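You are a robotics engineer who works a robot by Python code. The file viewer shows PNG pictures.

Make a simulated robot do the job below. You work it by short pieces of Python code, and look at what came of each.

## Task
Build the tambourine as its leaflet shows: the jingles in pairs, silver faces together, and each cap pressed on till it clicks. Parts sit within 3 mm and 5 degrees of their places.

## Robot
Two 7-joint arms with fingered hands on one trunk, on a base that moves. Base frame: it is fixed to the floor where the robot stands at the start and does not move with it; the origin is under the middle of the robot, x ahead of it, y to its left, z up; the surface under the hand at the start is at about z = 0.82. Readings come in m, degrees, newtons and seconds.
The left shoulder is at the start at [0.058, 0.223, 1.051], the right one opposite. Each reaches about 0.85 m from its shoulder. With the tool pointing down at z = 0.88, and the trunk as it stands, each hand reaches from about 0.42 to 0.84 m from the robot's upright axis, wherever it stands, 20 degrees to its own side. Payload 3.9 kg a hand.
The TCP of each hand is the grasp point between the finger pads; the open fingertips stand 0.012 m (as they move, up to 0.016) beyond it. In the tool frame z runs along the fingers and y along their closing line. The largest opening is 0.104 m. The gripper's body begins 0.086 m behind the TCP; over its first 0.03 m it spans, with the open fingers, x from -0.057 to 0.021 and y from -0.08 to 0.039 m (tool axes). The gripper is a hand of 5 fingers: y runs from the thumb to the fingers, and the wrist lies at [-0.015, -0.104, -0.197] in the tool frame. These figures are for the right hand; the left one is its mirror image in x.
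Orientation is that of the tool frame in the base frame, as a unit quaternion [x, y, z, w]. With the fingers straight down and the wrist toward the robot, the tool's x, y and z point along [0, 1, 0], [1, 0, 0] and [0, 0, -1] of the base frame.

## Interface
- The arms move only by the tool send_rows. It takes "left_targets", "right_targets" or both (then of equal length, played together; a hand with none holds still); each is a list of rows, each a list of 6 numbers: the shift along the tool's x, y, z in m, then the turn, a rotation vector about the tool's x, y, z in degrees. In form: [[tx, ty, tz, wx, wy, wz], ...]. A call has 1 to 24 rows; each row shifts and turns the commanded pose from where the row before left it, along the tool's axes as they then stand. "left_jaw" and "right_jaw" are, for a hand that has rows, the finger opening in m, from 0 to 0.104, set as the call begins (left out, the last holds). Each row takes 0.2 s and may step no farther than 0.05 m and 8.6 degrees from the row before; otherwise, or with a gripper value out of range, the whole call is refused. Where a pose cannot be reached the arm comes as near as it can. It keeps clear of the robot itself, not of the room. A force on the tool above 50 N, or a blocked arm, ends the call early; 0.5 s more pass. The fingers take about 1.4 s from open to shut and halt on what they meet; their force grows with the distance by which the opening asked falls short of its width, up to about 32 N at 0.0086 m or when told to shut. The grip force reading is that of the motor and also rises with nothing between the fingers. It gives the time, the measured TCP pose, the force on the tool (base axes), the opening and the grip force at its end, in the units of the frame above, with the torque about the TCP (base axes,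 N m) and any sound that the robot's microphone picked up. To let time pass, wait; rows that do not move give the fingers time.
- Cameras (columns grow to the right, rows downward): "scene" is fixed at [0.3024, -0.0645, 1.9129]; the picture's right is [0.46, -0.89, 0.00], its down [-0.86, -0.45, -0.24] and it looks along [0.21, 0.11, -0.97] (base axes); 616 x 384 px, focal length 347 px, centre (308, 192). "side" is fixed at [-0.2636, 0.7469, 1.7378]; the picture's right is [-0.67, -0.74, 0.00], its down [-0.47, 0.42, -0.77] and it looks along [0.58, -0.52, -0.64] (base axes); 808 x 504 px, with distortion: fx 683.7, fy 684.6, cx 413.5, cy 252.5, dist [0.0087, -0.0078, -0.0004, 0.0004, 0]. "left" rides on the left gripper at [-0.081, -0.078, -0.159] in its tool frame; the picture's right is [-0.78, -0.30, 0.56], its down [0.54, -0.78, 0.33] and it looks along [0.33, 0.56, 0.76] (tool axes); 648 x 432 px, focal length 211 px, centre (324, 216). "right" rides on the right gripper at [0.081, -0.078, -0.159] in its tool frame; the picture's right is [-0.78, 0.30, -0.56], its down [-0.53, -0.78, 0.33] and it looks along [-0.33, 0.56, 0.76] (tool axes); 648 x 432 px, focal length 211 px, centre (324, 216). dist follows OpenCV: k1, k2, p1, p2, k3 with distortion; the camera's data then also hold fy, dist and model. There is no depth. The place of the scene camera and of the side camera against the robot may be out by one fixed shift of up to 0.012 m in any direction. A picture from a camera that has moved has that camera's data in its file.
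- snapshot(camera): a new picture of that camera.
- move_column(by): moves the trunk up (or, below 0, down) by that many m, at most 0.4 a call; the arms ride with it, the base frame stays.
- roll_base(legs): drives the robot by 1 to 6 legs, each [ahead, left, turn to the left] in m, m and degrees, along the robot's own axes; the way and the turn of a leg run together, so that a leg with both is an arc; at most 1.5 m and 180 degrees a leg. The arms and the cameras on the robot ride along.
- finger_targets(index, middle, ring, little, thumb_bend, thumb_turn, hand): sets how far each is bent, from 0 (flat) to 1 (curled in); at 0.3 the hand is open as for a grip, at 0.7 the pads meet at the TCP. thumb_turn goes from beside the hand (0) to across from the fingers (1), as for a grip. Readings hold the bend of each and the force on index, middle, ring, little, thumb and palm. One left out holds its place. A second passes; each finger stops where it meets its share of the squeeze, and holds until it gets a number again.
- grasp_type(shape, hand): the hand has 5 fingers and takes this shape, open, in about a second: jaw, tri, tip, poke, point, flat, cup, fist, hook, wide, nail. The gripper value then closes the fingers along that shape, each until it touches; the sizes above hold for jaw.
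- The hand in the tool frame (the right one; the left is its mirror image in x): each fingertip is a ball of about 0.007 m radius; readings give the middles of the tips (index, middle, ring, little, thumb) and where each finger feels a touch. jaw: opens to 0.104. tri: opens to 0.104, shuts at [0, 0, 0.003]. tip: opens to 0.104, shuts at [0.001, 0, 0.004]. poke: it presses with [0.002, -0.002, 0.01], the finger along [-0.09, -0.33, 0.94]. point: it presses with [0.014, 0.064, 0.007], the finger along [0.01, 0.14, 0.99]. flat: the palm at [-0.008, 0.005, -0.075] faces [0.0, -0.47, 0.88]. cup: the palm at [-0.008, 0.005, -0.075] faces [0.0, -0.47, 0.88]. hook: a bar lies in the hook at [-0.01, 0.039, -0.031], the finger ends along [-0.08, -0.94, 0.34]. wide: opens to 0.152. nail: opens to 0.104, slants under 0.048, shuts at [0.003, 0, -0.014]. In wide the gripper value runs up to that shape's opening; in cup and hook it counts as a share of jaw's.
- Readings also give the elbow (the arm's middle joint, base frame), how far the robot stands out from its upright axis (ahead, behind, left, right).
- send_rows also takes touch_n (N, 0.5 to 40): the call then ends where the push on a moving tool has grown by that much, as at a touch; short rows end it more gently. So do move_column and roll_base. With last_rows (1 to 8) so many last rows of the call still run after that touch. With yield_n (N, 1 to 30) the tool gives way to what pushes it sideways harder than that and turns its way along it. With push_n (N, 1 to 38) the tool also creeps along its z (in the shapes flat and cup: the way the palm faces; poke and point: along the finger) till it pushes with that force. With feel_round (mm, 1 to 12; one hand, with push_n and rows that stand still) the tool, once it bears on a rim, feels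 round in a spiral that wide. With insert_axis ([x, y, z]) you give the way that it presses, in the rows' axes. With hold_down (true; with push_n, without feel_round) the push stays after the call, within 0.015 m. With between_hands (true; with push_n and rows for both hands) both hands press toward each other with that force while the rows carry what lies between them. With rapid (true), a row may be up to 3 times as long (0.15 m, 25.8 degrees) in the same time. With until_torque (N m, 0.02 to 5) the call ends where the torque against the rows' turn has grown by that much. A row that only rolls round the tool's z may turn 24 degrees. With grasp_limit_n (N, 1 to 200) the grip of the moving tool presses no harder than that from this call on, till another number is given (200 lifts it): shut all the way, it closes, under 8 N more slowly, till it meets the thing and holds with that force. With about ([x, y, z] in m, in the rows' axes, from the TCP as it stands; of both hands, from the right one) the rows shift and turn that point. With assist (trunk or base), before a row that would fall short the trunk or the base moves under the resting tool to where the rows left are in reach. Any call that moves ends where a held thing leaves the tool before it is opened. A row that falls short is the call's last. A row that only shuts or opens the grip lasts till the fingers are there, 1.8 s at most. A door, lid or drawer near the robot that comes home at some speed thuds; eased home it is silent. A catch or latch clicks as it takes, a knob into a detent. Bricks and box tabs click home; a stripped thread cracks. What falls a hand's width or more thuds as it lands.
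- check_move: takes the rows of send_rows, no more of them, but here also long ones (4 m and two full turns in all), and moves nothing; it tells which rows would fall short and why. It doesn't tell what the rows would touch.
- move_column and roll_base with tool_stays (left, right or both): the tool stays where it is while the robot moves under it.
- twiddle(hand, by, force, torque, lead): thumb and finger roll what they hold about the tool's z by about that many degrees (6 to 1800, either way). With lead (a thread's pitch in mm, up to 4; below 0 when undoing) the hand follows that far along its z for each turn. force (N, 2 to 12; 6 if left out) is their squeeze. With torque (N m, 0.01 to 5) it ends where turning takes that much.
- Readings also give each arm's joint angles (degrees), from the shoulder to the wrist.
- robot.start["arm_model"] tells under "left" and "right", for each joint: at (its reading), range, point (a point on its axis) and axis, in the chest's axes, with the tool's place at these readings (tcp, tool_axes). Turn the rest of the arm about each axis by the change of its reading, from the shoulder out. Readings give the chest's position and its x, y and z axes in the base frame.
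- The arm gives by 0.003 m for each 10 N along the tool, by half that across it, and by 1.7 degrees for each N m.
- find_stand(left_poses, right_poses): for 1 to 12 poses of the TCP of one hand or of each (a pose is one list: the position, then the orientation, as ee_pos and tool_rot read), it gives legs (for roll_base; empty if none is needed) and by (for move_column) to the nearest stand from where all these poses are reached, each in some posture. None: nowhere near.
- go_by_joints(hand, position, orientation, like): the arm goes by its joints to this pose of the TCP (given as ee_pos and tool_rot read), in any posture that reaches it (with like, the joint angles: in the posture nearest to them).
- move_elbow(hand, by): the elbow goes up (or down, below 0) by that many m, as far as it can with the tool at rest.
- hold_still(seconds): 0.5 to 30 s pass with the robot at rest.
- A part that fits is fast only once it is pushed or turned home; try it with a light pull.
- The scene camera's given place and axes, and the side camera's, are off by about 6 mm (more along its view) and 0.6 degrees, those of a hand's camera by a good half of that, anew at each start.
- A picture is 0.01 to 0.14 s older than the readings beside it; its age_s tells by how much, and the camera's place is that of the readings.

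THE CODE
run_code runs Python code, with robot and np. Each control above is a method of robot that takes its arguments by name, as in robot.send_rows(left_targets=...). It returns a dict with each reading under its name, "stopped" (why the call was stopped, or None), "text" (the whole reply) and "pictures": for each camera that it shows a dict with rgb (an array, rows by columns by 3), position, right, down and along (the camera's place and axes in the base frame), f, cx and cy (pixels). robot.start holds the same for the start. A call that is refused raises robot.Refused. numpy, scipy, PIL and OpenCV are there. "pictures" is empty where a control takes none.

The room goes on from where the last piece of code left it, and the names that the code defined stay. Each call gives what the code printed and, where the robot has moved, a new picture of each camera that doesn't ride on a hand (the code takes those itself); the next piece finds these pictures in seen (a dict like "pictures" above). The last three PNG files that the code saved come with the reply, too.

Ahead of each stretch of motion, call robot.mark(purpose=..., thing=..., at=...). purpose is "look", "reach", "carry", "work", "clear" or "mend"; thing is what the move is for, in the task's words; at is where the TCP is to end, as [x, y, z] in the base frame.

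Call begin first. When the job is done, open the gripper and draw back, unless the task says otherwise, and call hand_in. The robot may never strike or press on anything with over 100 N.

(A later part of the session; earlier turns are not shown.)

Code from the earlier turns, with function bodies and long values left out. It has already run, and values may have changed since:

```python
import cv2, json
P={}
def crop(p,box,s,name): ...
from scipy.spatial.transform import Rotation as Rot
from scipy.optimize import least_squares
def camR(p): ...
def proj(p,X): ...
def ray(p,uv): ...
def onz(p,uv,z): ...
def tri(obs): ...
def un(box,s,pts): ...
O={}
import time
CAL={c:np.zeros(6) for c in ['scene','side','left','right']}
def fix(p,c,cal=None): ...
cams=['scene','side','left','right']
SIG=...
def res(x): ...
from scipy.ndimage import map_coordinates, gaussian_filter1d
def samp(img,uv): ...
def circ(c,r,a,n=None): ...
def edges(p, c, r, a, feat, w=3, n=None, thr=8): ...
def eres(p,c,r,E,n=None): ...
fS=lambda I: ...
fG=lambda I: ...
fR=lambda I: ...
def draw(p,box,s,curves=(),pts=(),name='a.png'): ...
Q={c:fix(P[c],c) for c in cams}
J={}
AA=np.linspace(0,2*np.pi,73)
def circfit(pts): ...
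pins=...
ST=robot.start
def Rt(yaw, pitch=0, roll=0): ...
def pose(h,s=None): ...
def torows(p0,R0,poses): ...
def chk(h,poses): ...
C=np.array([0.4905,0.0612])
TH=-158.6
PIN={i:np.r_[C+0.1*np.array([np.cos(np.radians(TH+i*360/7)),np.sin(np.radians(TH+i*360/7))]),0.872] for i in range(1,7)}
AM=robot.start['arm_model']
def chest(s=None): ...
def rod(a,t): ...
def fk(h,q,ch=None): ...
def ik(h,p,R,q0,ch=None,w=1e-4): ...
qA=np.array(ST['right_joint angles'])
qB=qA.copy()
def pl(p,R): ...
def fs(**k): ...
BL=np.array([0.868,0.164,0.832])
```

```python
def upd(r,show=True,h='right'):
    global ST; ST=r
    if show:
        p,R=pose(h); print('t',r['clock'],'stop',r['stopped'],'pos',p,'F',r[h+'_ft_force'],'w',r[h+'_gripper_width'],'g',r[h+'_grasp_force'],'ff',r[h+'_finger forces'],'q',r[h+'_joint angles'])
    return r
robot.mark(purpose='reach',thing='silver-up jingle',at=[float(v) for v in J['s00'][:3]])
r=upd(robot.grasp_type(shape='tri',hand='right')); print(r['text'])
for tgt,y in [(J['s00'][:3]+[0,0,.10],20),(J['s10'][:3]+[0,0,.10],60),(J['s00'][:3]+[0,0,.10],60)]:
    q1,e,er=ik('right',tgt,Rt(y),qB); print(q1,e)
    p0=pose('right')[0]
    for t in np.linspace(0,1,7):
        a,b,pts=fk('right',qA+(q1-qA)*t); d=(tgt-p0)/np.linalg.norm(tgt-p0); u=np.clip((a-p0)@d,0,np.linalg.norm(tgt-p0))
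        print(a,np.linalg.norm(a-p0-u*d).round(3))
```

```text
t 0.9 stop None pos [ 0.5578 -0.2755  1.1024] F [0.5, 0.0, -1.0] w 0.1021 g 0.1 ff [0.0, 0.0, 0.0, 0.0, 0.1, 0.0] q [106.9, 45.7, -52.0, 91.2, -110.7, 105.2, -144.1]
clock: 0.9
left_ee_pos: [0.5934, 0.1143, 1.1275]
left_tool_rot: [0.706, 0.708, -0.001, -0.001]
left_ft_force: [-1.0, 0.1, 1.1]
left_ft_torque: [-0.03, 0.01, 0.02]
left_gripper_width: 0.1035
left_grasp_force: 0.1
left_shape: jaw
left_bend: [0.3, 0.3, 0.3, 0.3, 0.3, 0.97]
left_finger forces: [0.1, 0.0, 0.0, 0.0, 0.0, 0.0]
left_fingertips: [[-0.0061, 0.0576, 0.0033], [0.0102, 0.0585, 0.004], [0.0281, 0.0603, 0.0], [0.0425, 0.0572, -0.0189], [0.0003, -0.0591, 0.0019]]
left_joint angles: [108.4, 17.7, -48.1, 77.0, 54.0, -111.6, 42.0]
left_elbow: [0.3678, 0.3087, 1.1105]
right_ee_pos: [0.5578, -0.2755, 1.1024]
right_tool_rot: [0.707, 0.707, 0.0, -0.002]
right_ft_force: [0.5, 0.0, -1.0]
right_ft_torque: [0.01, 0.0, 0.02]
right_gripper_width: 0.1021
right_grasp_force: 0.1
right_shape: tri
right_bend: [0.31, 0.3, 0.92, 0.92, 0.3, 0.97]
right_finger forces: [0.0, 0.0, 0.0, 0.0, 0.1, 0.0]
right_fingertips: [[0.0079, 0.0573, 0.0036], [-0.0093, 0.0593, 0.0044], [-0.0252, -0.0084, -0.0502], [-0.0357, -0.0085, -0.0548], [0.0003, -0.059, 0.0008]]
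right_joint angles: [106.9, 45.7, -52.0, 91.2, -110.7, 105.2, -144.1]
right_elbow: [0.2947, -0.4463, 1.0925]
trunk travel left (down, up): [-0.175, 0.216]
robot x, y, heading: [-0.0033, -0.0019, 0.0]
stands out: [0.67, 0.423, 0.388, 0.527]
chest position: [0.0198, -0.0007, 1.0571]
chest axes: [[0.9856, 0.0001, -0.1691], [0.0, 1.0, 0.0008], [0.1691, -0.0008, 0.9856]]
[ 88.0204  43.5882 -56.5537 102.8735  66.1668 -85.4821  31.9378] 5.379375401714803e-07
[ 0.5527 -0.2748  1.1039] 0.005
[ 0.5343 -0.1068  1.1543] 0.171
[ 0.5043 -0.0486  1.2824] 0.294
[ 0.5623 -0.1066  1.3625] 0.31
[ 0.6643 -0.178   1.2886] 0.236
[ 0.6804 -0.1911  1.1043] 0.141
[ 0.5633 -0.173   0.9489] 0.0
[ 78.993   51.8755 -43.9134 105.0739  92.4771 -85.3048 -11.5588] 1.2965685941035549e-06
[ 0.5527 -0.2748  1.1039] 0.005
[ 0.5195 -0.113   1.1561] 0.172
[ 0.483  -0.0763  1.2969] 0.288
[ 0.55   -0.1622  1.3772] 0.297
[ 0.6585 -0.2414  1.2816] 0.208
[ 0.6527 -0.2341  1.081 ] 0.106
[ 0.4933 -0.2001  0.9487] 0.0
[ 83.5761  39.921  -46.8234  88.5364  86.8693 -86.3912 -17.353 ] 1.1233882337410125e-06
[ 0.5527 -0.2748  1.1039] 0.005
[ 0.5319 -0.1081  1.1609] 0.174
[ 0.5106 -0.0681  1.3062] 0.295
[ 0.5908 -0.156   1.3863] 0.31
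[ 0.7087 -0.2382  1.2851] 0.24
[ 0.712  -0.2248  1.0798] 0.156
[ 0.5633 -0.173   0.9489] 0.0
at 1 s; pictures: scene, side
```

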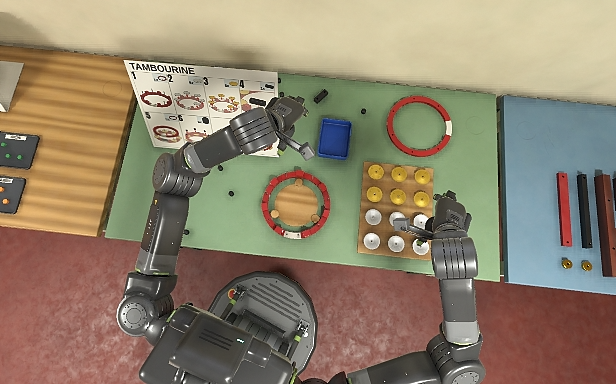

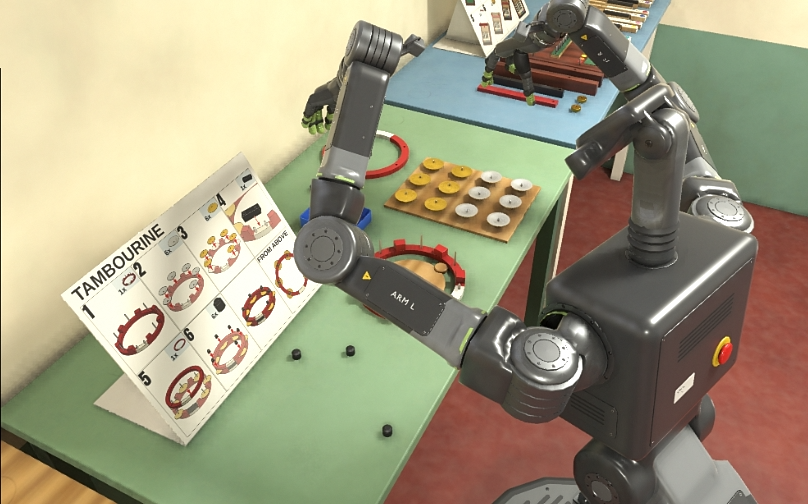

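```python
from scipy.spatial.transform import Slerp
def path(p0,R0,wps,v=0.04,w=7.5,blend=0.04,acc=0.4,end=0.3):
    # rounded polyline through the poses, eased at both ends; returns poses, one for each row
    pts=[np.array(p0,float)]+[np.array(p,float) for p,_ in wps]; Rs=[R0]+[R for _,R in wps]; n=len(pts)-1
    sl=Slerp(np.arange(n+1),Rot.concatenate(Rs)); L=[max(np.linalg.norm(pts[i+1]-pts[i]),1e-6) for i in range(n)]
    lin=lambda u:pts[min(int(u),n-1)]+(pts[min(int(u),n-1)+1]-pts[min(int(u),n-1)])*(u-min(int(u),n-1))
    U=np.linspace(0,n,200*n+1); X=np.array([lin(u) for u in U])
    for i in range(1,n):
        b=min(blend,L[i-1]*.5,L[i]*.5); u0,u1=i-b/L[i-1],i+b/L[i]; m=(U>u0)&(U<u1)
        t=np.where(U[m]<i,.5*(U[m]-u0)/(i-u0),.5+.5*(U[m]-i)/(u1-i))[:,None]
        X[m]=(1-t)**2*lin(u0)+2*t*(1-t)*pts[i]+t*t*lin(u1)
    RR=sl(U); ds=np.maximum(np.linalg.norm(np.diff(X,axis=0),axis=1)/v,np.degrees((RR[:-1].inv()*RR[1:]).magnitude())/w)+1e-9
    S=np.r_[0,np.cumsum(ds)]
    N=1
    while True:
        k=np.arange(N); st=np.minimum(1,np.minimum(acc*(k+1),end*(N-k)))
        if st.sum()>=S[-1]: break
        N+=1
    s=np.cumsum(st)/st.sum()*S[-1]; u=np.clip(np.interp(s,S,U),0,n)
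    return [(np.array([np.interp(x,U,X[:,j]) for j in range(3)]),sl(x)) for x in u]
LOG=[]
def keep(r,tag=''):
    for c,p in r['pictures'].items():
        if c in ('left','right'): LOG.append(dict(c=c,p=p,tag=tag,pose=pose(c,r),tips=np.array(r[c+'_fingertips']),t=r['clock']))
def snap(c,tag=''):
    r=robot.snapshot(camera=c); p=r['pictures'][c]
    if c in ('left','right'): LOG.append(dict(c=c,p=p,tag=tag,pose=pose(c),tips=np.array(ST[c+'_fingertips']),t=ST['clock']))
    return p
def go(h,wps,jaw=None,v=0.04,w=7.5,blend=0.04,acc=.4,end=.3,still=0,show=True,**k):
    p0,R0=pose(h); rows=torows(p0,R0,path(p0,R0,wps,v,w,blend,acc,end))+[[0.]*6]*still
    assert len(rows)<=24,len(rows)
    a={h+'_targets':rows}
    if jaw is not None: a[h+'_jaw']=jaw
    r=upd(robot.send_rows(**a,**k),show,h)
    p,R=pose(h)
    if show: print('   rows',len(rows),'off mm',np.round((p-wps[-1][0])*1000,1),'deg',np.round((R*wps[-1][1].inv()).as_rotvec(degrees=True),2))
    return r
T=np.array([0.38,0.39,0.94]); wp=[((0.44,0.31,1.04),Rt(-28)),(T,Rt(-55))]
print(chk('left',wp)[:200])
robot.mark(purpose='clear',thing='room over the base ring',at=T.tolist())
LOG.append(dict(c='left',p=P['left'],tag='start',pose=pose('left',robot.start),tips=np.array(robot.start['left_fingertips']),t=0))
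LOG.append(dict(c='right',p=P['right'],tag='start',pose=pose('right',robot.start),tips=np.array(robot.start['right_fingertips']),t=0))
r=go('left',wp,v=0.045); print(r['pictures'].keys())
pL1=snap('left','park'); crop(pL1,(0,0,648,432),2,'a.png')
```

```text
every row is in reach
left fingertips at the last pose, as now bent (base frame): [[0.408, 0.34, 0.937], [0.423, 0.348, 0.936], [0.437, 0.357, 0.94], [0.448, 0.368, 0.959], [0.346, 0.439, 0.938]]
t 4.6 stop None pos [0.3797 0.3925 0.941 ] F [0.3, -0.8, -0.1] w 0.1038 g 0.0 ff [0.1, 0.0, 0.0, 0.0, 0.0, 0.1] q [71.9, 97.0, -48.5, 111.4, 121.5, -72.4, -39.9]
   rows 12 off mm [-0.3  2.5  1. ] deg [-0.18 -0.18  0.02]
dict_keys([])
at 5 s; pictures: scene, side, a.png
```

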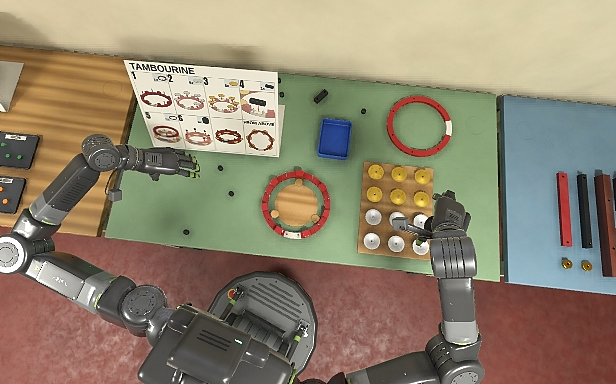

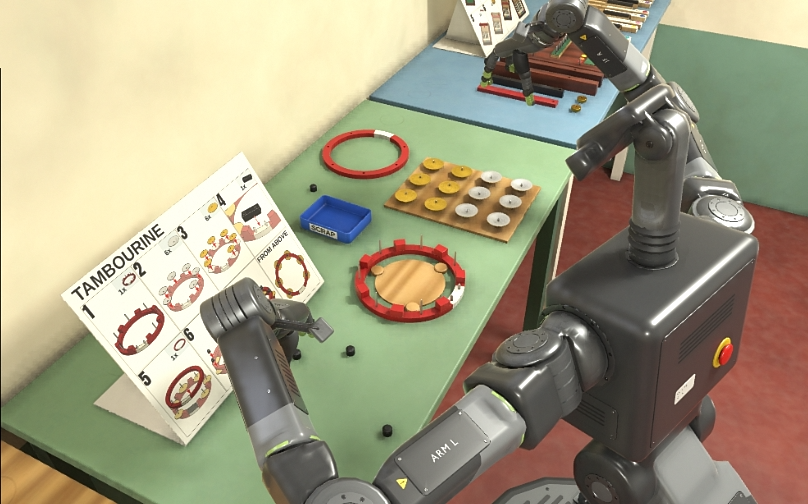

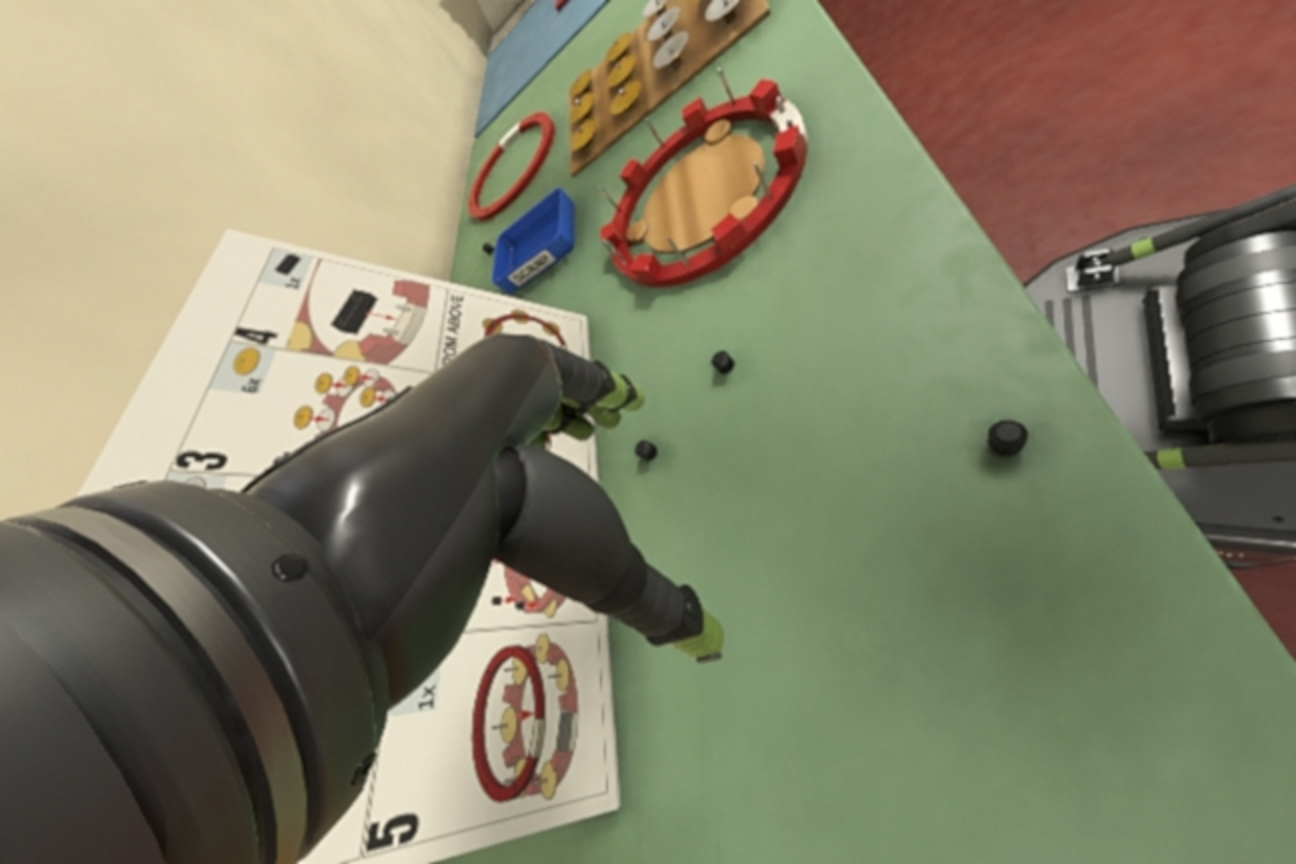

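```python
S1={c:seen[c] for c in ('scene','side')}
crop(S1['scene'],(200,70,290,165),11,'a.png')
crop(S1['side'],(345,225,480,335),9,'b.png')
crop(pL1,(290,25,415,155),9,'c.png')
```

```text
at 5 s; pictures: a.png, b.png, c.png
```

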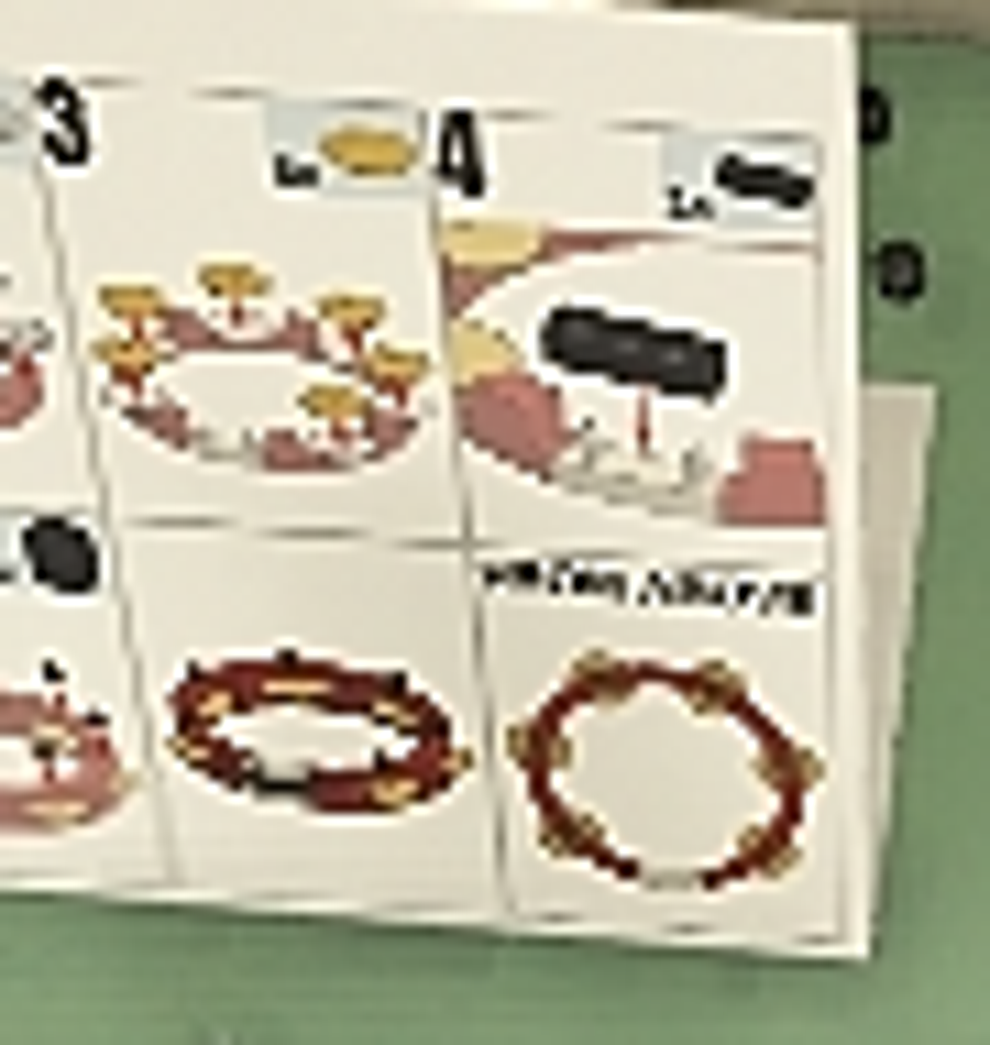

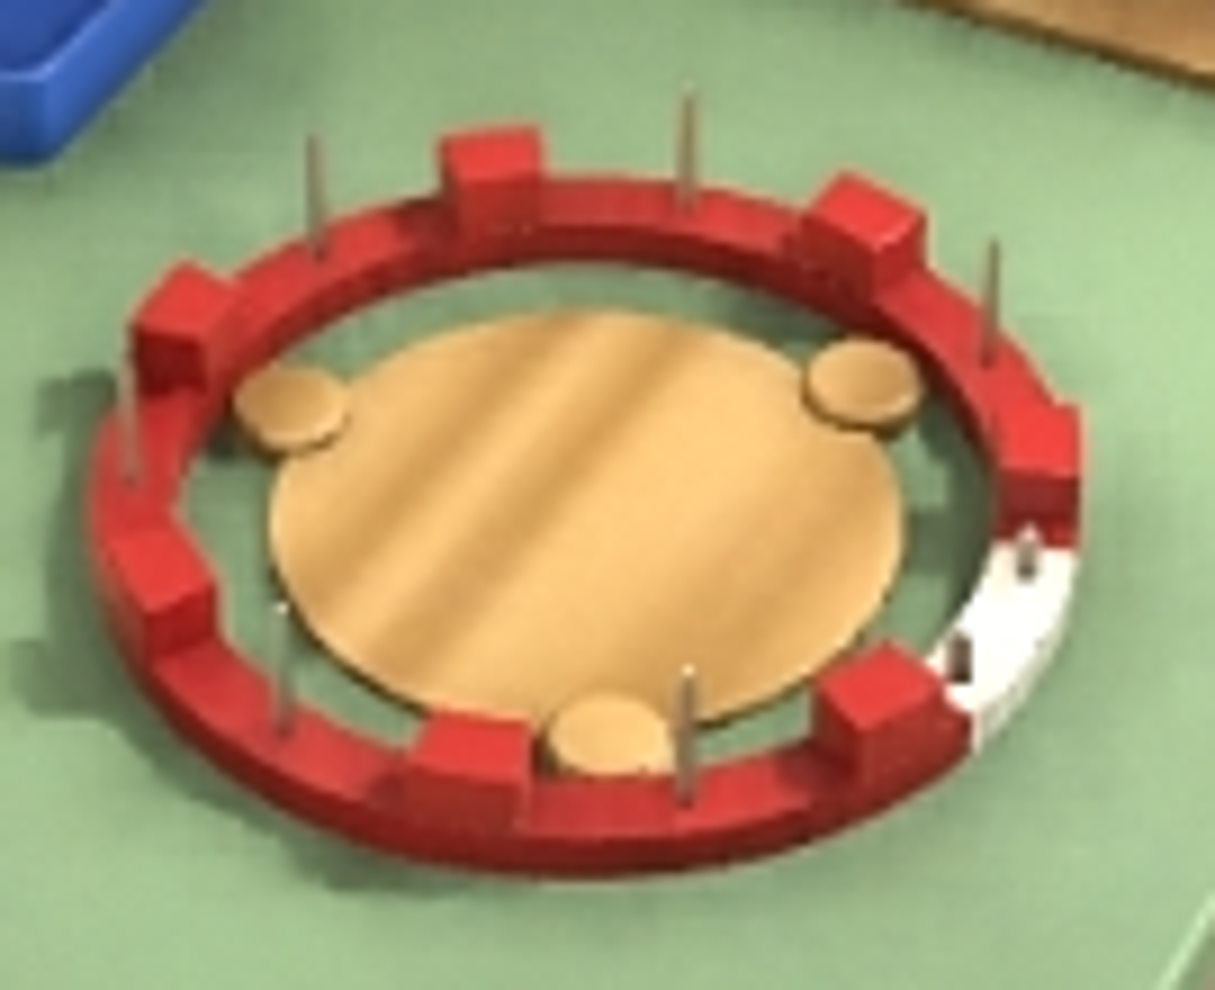

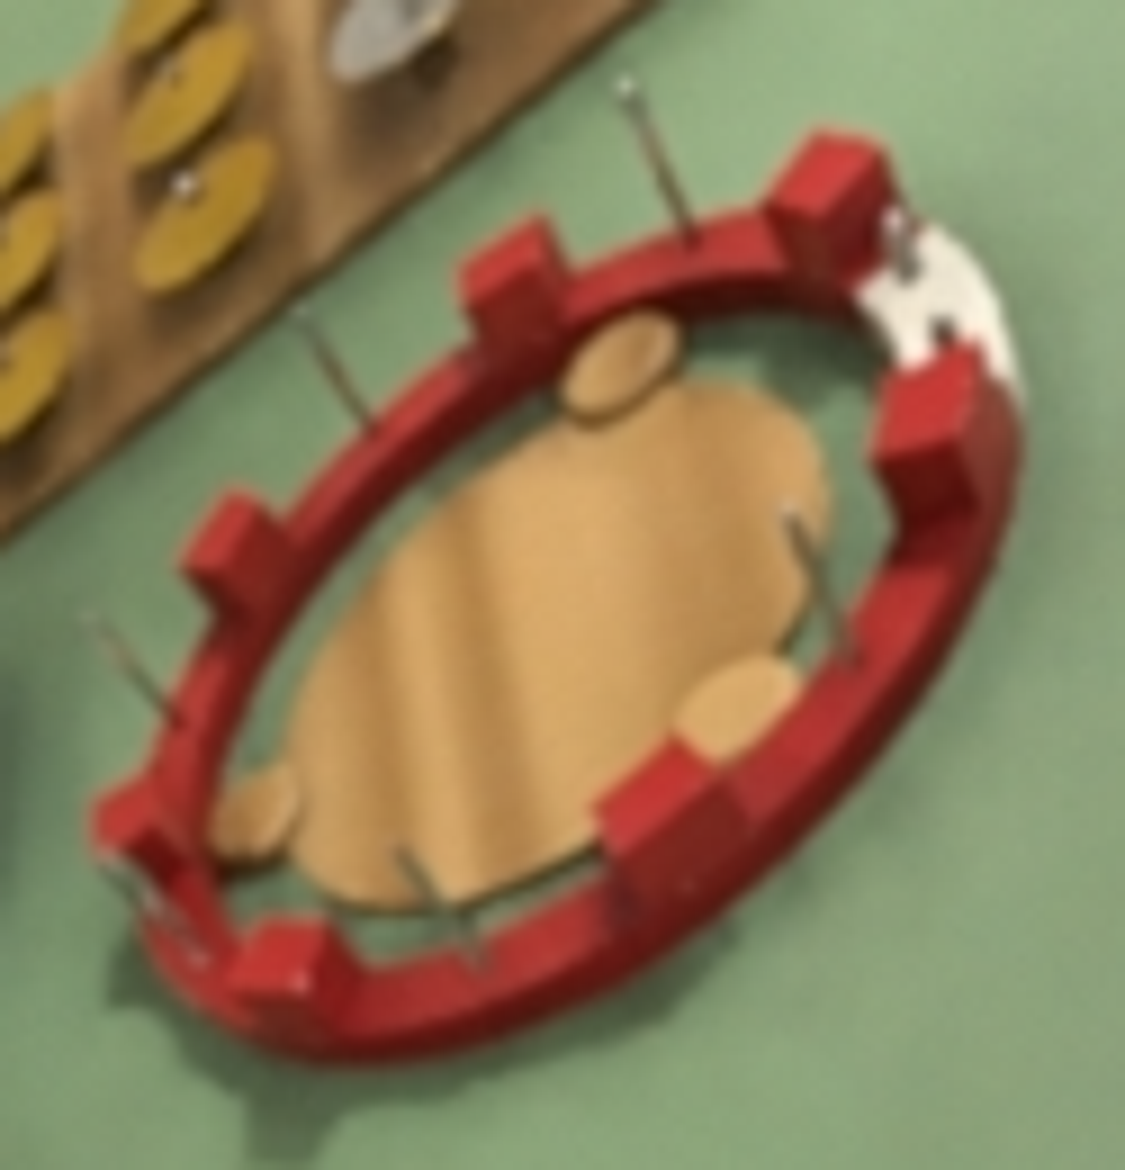

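```python
robot.mark(purpose='reach',thing='silver-up jingle',at=[float(v) for v in J['s10'][:3]])
tgt=J['s10'][:3]+[0,0,.11]; R=Rt(62)
q1,e,er=ik('right',tgt,R,qB); print(q1,e)
try:
    r=upd(robot.go_by_joints(hand='right',position=tgt.tolist(),orientation=R.as_quat().tolist(),like=q1.tolist())); print(r['text'][-300:])
    p=snap('right','hover s10'); crop(p,(0,0,648,432),2,'a.png')
except robot.Refused as e: print('refused',e)
```

```text
[ 79.6694  50.7881 -42.6496 103.6058  93.7474 -87.4515 -13.4642] 1.2683784120797183e-06
t 10.7 stop None pos [ 0.4939 -0.1995  0.9591] F [-0.3, 0.3, -0.3] w 0.1021 g 0.0 ff [0.0, 0.1, 0.0, 0.1, 0.0, 0.1] q [79.0, 50.3, -41.0, 104.1, 93.1, -88.4, -12.8]
]
right_elbow: [0.2695, -0.465, 0.9886]
trunk travel left (down, up): [-0.175, 0.216]
robot x, y, heading: [-0.0033, -0.0019, 0.0]
stands out: [0.559, 0.424, 0.613, 0.546]
chest position: [0.0194, 0.0003, 1.0559]
chest axes: [[0.9858, -0.0001, -0.1679], [0.0, 1.0, -0.0008], [0.1679, 0.0007, 0.9858]]
at 11 s; pictures: scene, side, a.png
```

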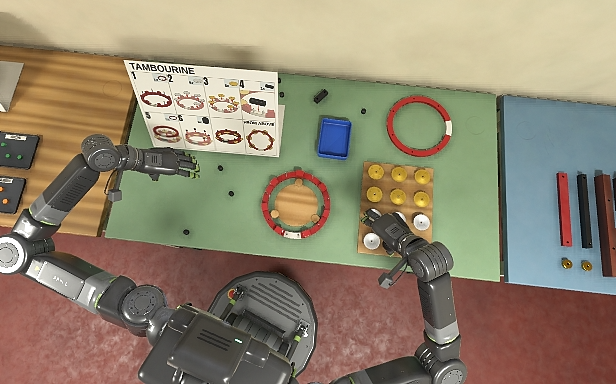

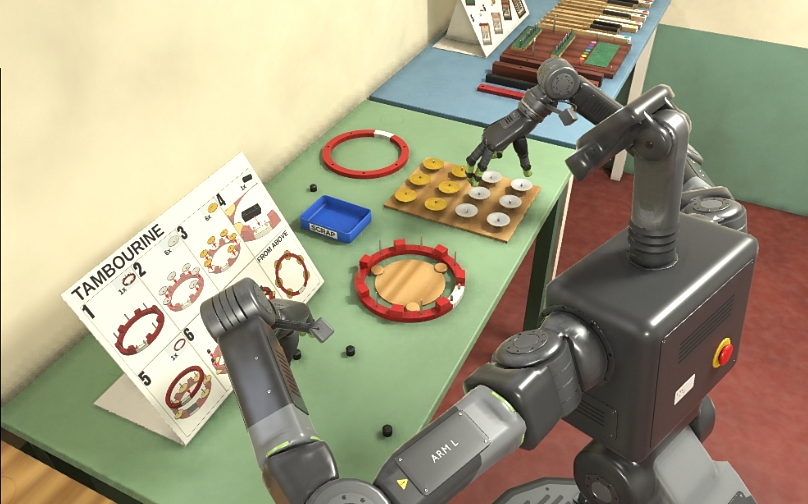

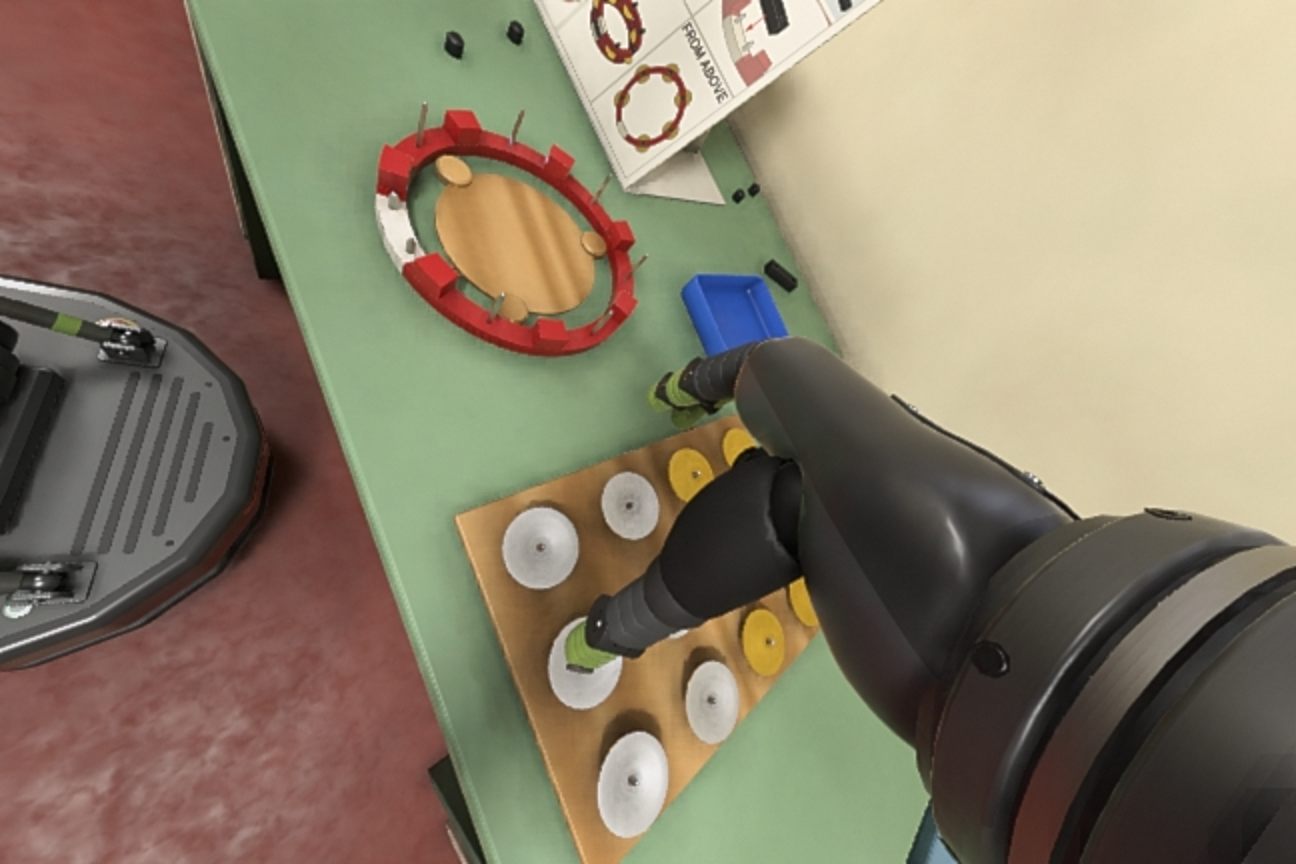

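```python
def prism(cx,cy,r0,r1,z0,z1,a0,a1,n):
    a=np.linspace(a0,a1,n+1); c,s=np.cos(a),np.sin(a)
    V=lambda r,z:np.c_[cx+r*c,cy+r*s,np.full(n+1,z)]
    return V(r0,z0),V(r1,z0),V(r1,z1),V(r0,z1)
def prism_faces(Pr):
    F=[]
    for j in range(4):
        A_,B_=Pr[j],Pr[(j+1)%4]
        F+=[np.array([A_[i],A_[i+1],B_[i+1],B_[i]]) for i in range(len(A_)-1)]
    F+=[np.array([v[0] for v in Pr]),np.array([v[-1] for v in Pr])]
    return F
def prism_segs(Pr,ends=True,m=3):
    S=[np.stack([v[:-1],v[1:]],1) for v in Pr]
    if ends:
        for e in (0,-1):
            for j in range(4):
                a,b=Pr[j][e],Pr[(j+1)%4][e]; t=np.linspace(.15,.85,m+1)[:,None]; v=a+(b-a)*t; S.append(np.stack([v[:-1],v[1:]],1))
    return np.concatenate(S)
M=dict(cx=.4905,cy=.0612,th=np.radians(-158.6),z0=.822,hr=.012,hp=.018,ri=.09,ro=.11,pw=.09,tx=.9252,ty=-.1812,ht=.012,zs=.8485,zg=.842,rj=.025)
for k in J: M[k+'x'],M[k+'y']=J[k][:2]
def ring_prisms(M):
    o=[prism(M['cx'],M['cy'],M['ri'],M['ro'],M['z0'],M['z0']+M['hr'],M['th']+.24,M['th']+2*np.pi-.24,130)]
    for i in range(7):
        a=M['th']+(i+.5)*2*np.pi/7
        o.append(prism(M['cx'],M['cy'],M['ri'],M['ro'],M['z0']+M['hr'],M['z0']+M['hr']+M['hp'],a-M['pw'],a+M['pw'],4))
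    return o
def top_prisms(M): 
    a=np.radians(-67.9); return [prism(M['tx'],M['ty'],M['ri'],M['ro'],M['z0'],M['z0']+M['ht'],a+.28,a+2*np.pi-.28,90)]
def segs_of(prs): return np.concatenate([prism_segs(p,i>0) for i,p in enumerate(prs)])
def mask_of(p,prs,ss=4):
    H,W=p['rgb'].shape[:2]; m=np.zeros((H*ss,W*ss),np.uint8); ax=camR(p)[2]
    for pr in prs:
        for f in prism_faces(pr):
            if ((f-p['position'])@ax).min()<.03: continue
            cv2.fillConvexPoly(m,np.round((np.clip(proj(p,f),-3000,3000)*ss-.5)*4).astype(np.int32),1,8,2)
    return m
def inm(m,u,ss=4):
    i=np.clip((u*ss).astype(int),0,[m.shape[1]-1,m.shape[0]-1]); return m[i[:,1],i[:,0]]>0
def scan(p,u,nn,feat,w,thr):
    t=np.c_[-nn[:,1],nn[:,0]]; s=np.arange(-w-1,w+1.01,.125); S=u[:,None]+s[None,:,None]*nn[:,None]
    F=(feat(samp(p['rgb'],S))*2+feat(samp(p['rgb'],S+.5*t[:,None]))+feat(samp(p['rgb'],S-.5*t[:,None])))/4
    G=-gaussian_filter1d(F,4,axis=1,order=1,mode='nearest')*8; G[:,:8]=-1e9; G[:,-8:]=-1e9
    i=G.argmax(1); k=np.arange(len(u)); H,W=p['rgb'].shape[:2]
    ok=(G[k,i]>thr)&(i>8)&(i<len(s)-9)&(u[:,0]>4)&(u[:,1]>4)&(u[:,0]<W-4)&(u[:,1]<H-4)
    i=np.clip(i,9,len(s)-10); y0,y1,y2=G[k,i-1],G[k,i],G[k,i+1]; d=np.clip(.5*(y0-y2)/(y0-2*y1+y2-1e-9),-1,1)
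    return ok,u+(s[i]+d*.125)[:,None]*nn
isgreen=lambda I:(I[:,1]>I[:,0]*1.03+2)&(I[:,1]>I[:,2]*1.08)&(I[:,1]<I[:,2]*1.9)
isred=lambda I:(I[:,0]>I[:,1]*1.7+5)&(I[:,0]>I[:,2]*1.7)
def sil(p,prs,w,bg=isgreen,fg=isred,feat=fR,thr=10,sg=None):
    sg=segs_of(prs) if sg is None else sg
    m=mask_of(p,prs); a,b=proj(p,sg[:,0]),proj(p,sg[:,1]); u=proj(p,sg.mean(1)); t=b-a; t/=np.linalg.norm(t,axis=1)[:,None]+1e-9; nn=np.c_[t[:,1],-t[:,0]]
    i1,i2=inm(m,u+.6*nn),inm(m,u-.6*nn); nn=nn*np.where(i1,-1,1)[:,None]
    v=(i1!=i2)&~inm(m,u+2.5*nn)&inm(m,u-2*nn)&((sg.mean(1)-p['position'])@camR(p)[2]>.03)
    for sgn in (-1.3,1.3): v&=~inm(m,u+1.*nn+sgn*t)&inm(m,u-1.*nn+sgn*t)
    idx=np.where(v)[0]
    if not len(idx): return idx,np.zeros((0,2)),np.zeros((0,2))
    ok,e=scan(p,u[idx],nn[idx],feat,w,thr); n=nn[idx]
    ok&=bg(samp(p['rgb'],e+2.2*n))&fg(samp(p['rgb'],e-1.7*n))
    return idx[ok],e[ok],n[ok]
A2=np.linspace(0,2*np.pi,60,endpoint=False)
iswhite=lambda I:(I.min(1)>110)&(I.max(1)<I.min(1)*1.22)
isgold=lambda I:(I[:,0]>I[:,2]*2.1)&(I[:,1]>I[:,0]*.7)&(I[:,0]>90)
iswood=lambda I:(I[:,0]>I[:,1]*1.15)&(I[:,1]>I[:,2]*1.15)&(I[:,1]<I[:,0]*.85)
def jedge(p,k,c,r,w):
    if (c-p['position'])@camR(p)[2]<.05: return np.zeros(0),np.zeros((0,2)),np.zeros((0,2))
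    a,e,n=edges(p,c,r,A2,fS if k[0]=='s' else fG,w)
    if not len(a): return a,e,n
    ok=(iswhite if k[0]=='s' else isgold)(samp(p['rgb'],e-1.7*n))&iswood(samp(p['rgb'],e+2.2*n))
    return a[ok],e[ok],n[ok]
V=[dict(c='scene',p=S1['scene'],js=list(J)),dict(c='side',p=S1['side'],js=list(J))]+[dict(c=l['c'],p=l['p'],js=[k for k in J if k[0]=='s' or l['c']=='right' or l['tag']=='start']) for l in LOG]
for v in V: v['d']=np.zeros(6); v['ring']=True; v['top']=True
jc=lambda M,k:np.array([M[k+'x'],M[k+'y'],M['zs'] if k[0]=='s' else M['zg']])
BIAS={c:np.zeros(3) for c in cams}
def vcam(v,cal=None,d=None): return fix(v['p'],v['c'],(CAL[v['c']] if cal is None else cal)+(v['d'] if d is None else d))
def measure(V,w):
    for v in V:
        q=vcam(v); E={}
        if v['ring']: E['ring']=sil(q,ring_prisms(M),w)
        if v['top']: E['top']=sil(q,top_prisms(M),w)
        for k in v['js']: E[k]=jedge(q,k,jc(M,k),M['rj'],w)
        v['E']={k:e for k,e in E.items() if len(e[0])>=8}
def vres(v,q,M,SG,b):
    r=[]
    for k,(i,e,n) in v['E'].items():
        if k in SG: r.append(((proj(q,SG[k][i])-e)*n).sum(1)+b[0])
        else: r.append(((proj(q,circ(jc(M,k),M['rj'],i))-e)*n).sum(1)+b[1 if k[0]=='s' else 2])
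    return np.concatenate(r) if r else np.zeros(0)
DS=np.r_[[.0003]*3,[np.radians(.08)]*3]
def bundle(V,free,sig=.35):
    hv=[v for v in V if v['c'] in('left','right')]; nf=len(free)
    x0=np.r_[[M[k] for k in free],np.concatenate([CAL[c] for c in cams]),np.concatenate([BIAS[c] for c in cams])*.001,np.concatenate([v['d'] for v in hv])]
    def parts(x):
        M2=dict(M); M2.update(zip(free,x[:nf])); cal=dict(zip(cams,x[nf:nf+24].reshape(4,6))); b=dict(zip(cams,x[nf+24:nf+36].reshape(4,3)*1000))
        return M2,cal,b,{id(v):d for v,d in zip(hv,x[nf+36:].reshape(-1,6))}
    def f(x):
        M2,cal,b,D=parts(x); SG=dict(ring=segs_of(ring_prisms(M2)).mean(1),top=segs_of(top_prisms(M2)).mean(1)); r=[]
        for v in V:
            e=vres(v,vcam(v,cal[v['c']],D.get(id(v),np.zeros(6))),M2,SG,b[v['c']])/sig
            r.append(np.sign(e)*np.sqrt(2*(np.sqrt(1+e*e)-1))*.6)
        return np.concatenate(r+[cal[c]/SIG[c] for c in cams]+[b[c]/.3 for c in cams]+[d/DS for d in D.values()])
    s=least_squares(f,x0,x_scale=.001,max_nfev=12); M2,cal,b,D=parts(s.x); M.update(M2); CAL.update(cal); BIAS.update(b)
    for v in hv: v['d']=D[id(v)]
    cov=np.sqrt(np.diag(np.linalg.inv(s.jac.T@s.jac+np.eye(len(x0))*1e-3))); return dict(zip(free,cov[:nf])),dict(zip(cams,cov[nf:nf+24].reshape(4,6)))
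def report(V,cv):
    SG=dict(ring=segs_of(ring_prisms(M)).mean(1),top=segs_of(top_prisms(M)).mean(1))
    for v in V:
        e=vres(v,vcam(v),M,SG,BIAS[v['c']]); print(v['c'],len(e),np.round(np.std(e),2),np.round(v['d'][:3]*1000,2),np.round(np.degrees(v['d'][3:]),2))
    for c in cams: print(c,np.round(CAL[c][:3]*1000,1),np.round(np.degrees(CAL[c][3:]),2),'+-',np.round(cv[1][c][:3]*1000,1),np.round(BIAS[c],2))
    print({k:(round(float(M[k]),4),round(float(cv[0][k]*1000),1)) for k in cv[0] if k[0] not in 'gs'},np.degrees(M['th']))
t0=time.time()
for w in (4,2.5,1.5):
    measure(V,w); cv=bundle(V,list(M))
report(V,cv); print(time.time()-t0)
def showring(q,box,s,name):
    cu=[v for pr in ring_prisms(M) for v in pr]; return draw(q,box,s,cu,[pins()],name)
def pins(z=.872): return np.array([[M['cx']+.1*np.cos(M['th']+i*2*np.pi/7),M['cy']+.1*np.sin(M['th']+i*2*np.pi/7),z] for i in range(1,7)])
showring(vcam(V[-1]),(175,40,335,190),8,'a.png');
```

```text
scene 1204 0.15 [0. 0. 0.] [0. 0. 0.]
side 975 0.16 [0. 0. 0.] [0. 0. 0.]
left 755 0.19 [0.03 0.04 0.08] [ 0.03 -0.02  0.02]
right 973 0.18 [0.04 0.04 0.03] [ 0.02  0.03 -0.03]
left 410 0.23 [-0.05  0.01 -0.07] [-0.02  0.01 -0.02]
right 632 0.22 [-0.01 -0.03 -0.  ] [-0.03 -0.02  0.01]
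scene [10.6  0.2 -4.8] [-0.01  0.23 -0.42] +- [2.5 2.4 2.3] [ 0.03  0.03 -0.12]
side [  6.7 -11.7   5.6] [-0.25  0.45  0.23] +- [1.8 2.  2.1] [0.14 0.06 0.  ]
left [-2.3  5.1  1.1] [ 0.33 -0.11 -0.17] +- [1.3 0.9 1.7] [-0.07  0.33  0.03]
right [3.6 1.  2.2] [-0.26  0.16 -0.32] +- [1.3 0.9 1.6] [-0.    0.16  0.  ]
{'cx': (0.4904, 0.5), 'cy': (0.0574, 0.5), 'th': (-2.7699, 1.9), 'z0': (0.825, 2.1), 'hr': (0.0109, 0.3), 'hp': (0.0159, 0.2), 'ri': (0.0909, 0.2), 'ro': (0.1088, 0.2), 'pw': (0.1078, 1.6), 'tx': (0.9238, 0.7), 'ty': (-0.1838, 0.8), 'ht': (0.0104, 0.4), 'zs': (0.8507, 2.1), 'zg': (0.8438, 2.1), 'rj': (0.0249, 0.1)} -158.70505195650952
23.05184841156006
at 11 s; pictures: a.png
```

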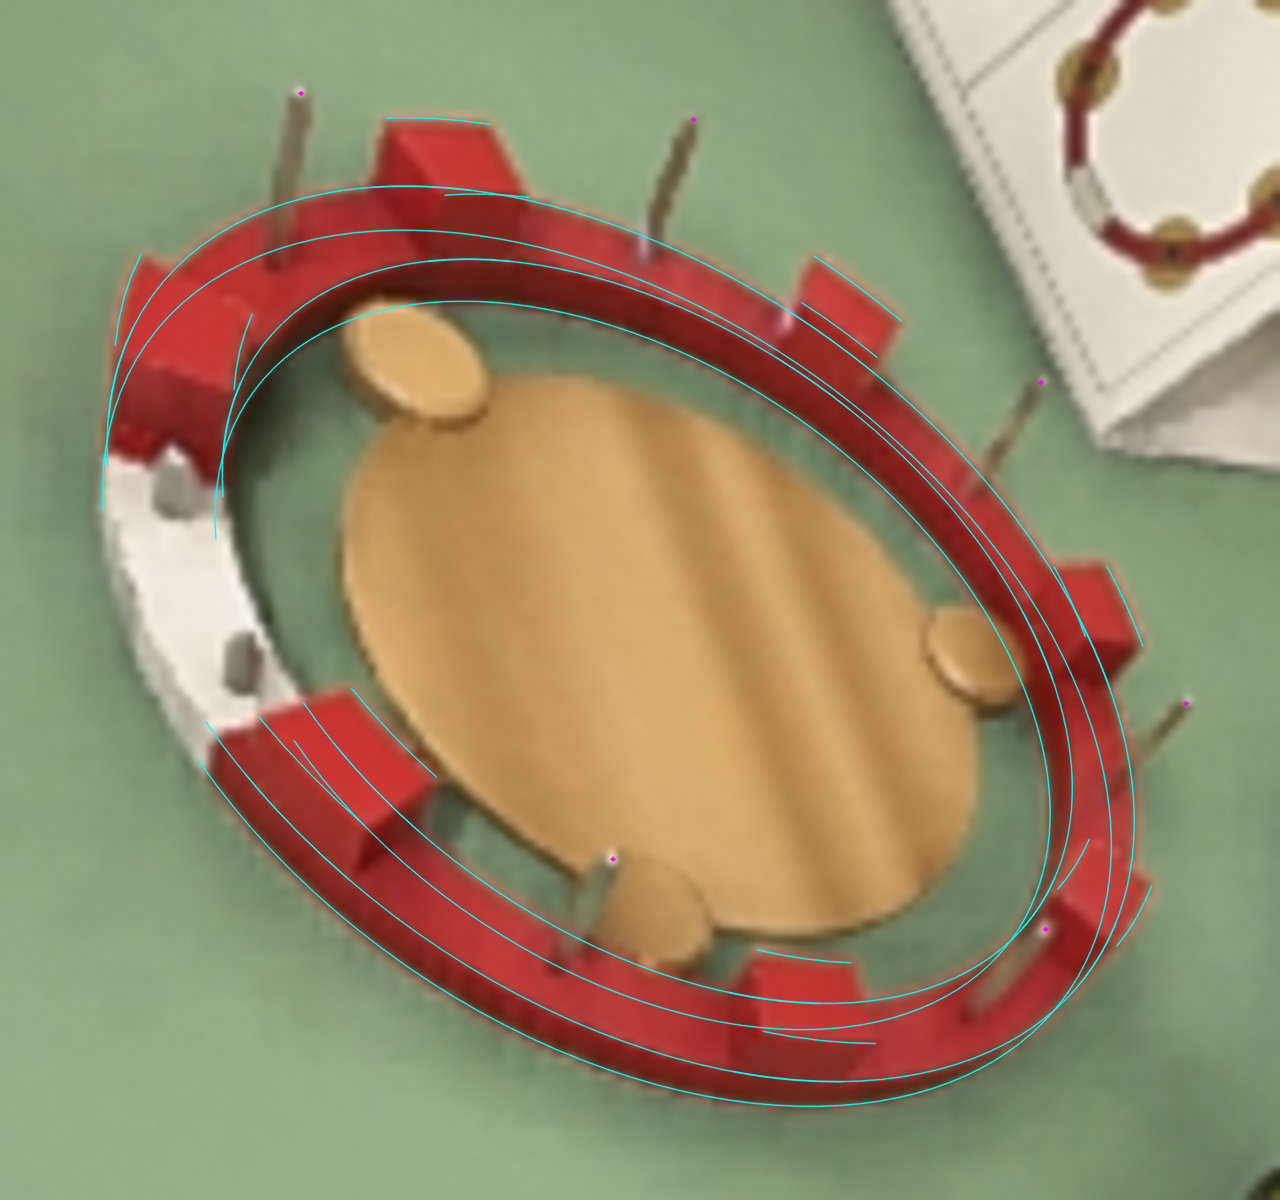

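```python
def ballcurves(q,cs,r=.007):
    o=[]
    for c in cs:
        d=c-q['position']; d/=np.linalg.norm(d); a=np.cross(d,[0,0,1]); a/=np.linalg.norm(a); b=np.cross(d,a)
        o.append(c+r*(np.cos(AA)[:,None]*a+np.sin(AA)[:,None]*b))
    return o
def tipsw(l): return l['pose'][0]+l['pose'][1].apply(l['tips'])
l=LOG[-1]; q=fix(l['p'],'right'); draw(q,(265,170,385,350),7,ballcurves(q,tipsw(l)[[0,1,4]]),name='a.png')
l=LOG[0]; q=fix(l['p'],'left'); draw(q,(255,170,375,350),7,ballcurves(q,tipsw(l)[[0,1,2,4]]),name='b.png')
q=vcam(V[1]); draw(q,(455,130,545,200),12,ballcurves(q,tipsw(LOG[-1])[[0,1,4]]) if 0 else [],name=None)
ps=fix(seen['side'],'side'); draw(ps,(455,130,545,200),12,ballcurves(ps,tipsw(LOG[-1])[[0,1,4]]),name='c.png');
print({k:jc(M,k) for k in J})
```

```text
{'g00': array([ 0.7027, -0.1221,  0.8438]), 'g01': array([ 0.7301, -0.1919,  0.8438]), 'g02': array([ 0.7573, -0.2616,  0.8438]), 'g10': array([ 0.6329, -0.1494,  0.8438]), 'g11': array([ 0.6603, -0.2192,  0.8438]), 'g12': array([ 0.6876, -0.289 ,  0.8438]), 's00': array([ 0.563 , -0.1768,  0.8507]), 's01': array([ 0.5901, -0.2465,  0.8507]), 's02': array([ 0.6174, -0.3163,  0.8507]), 's10': array([ 0.4932, -0.204 ,  0.8507]), 's11': array([ 0.5204, -0.2738,  0.8507]), 's12': array([ 0.5476, -0.3435,  0.8507])}
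at 11 s; pictures: a.png, b.png, c.png
```

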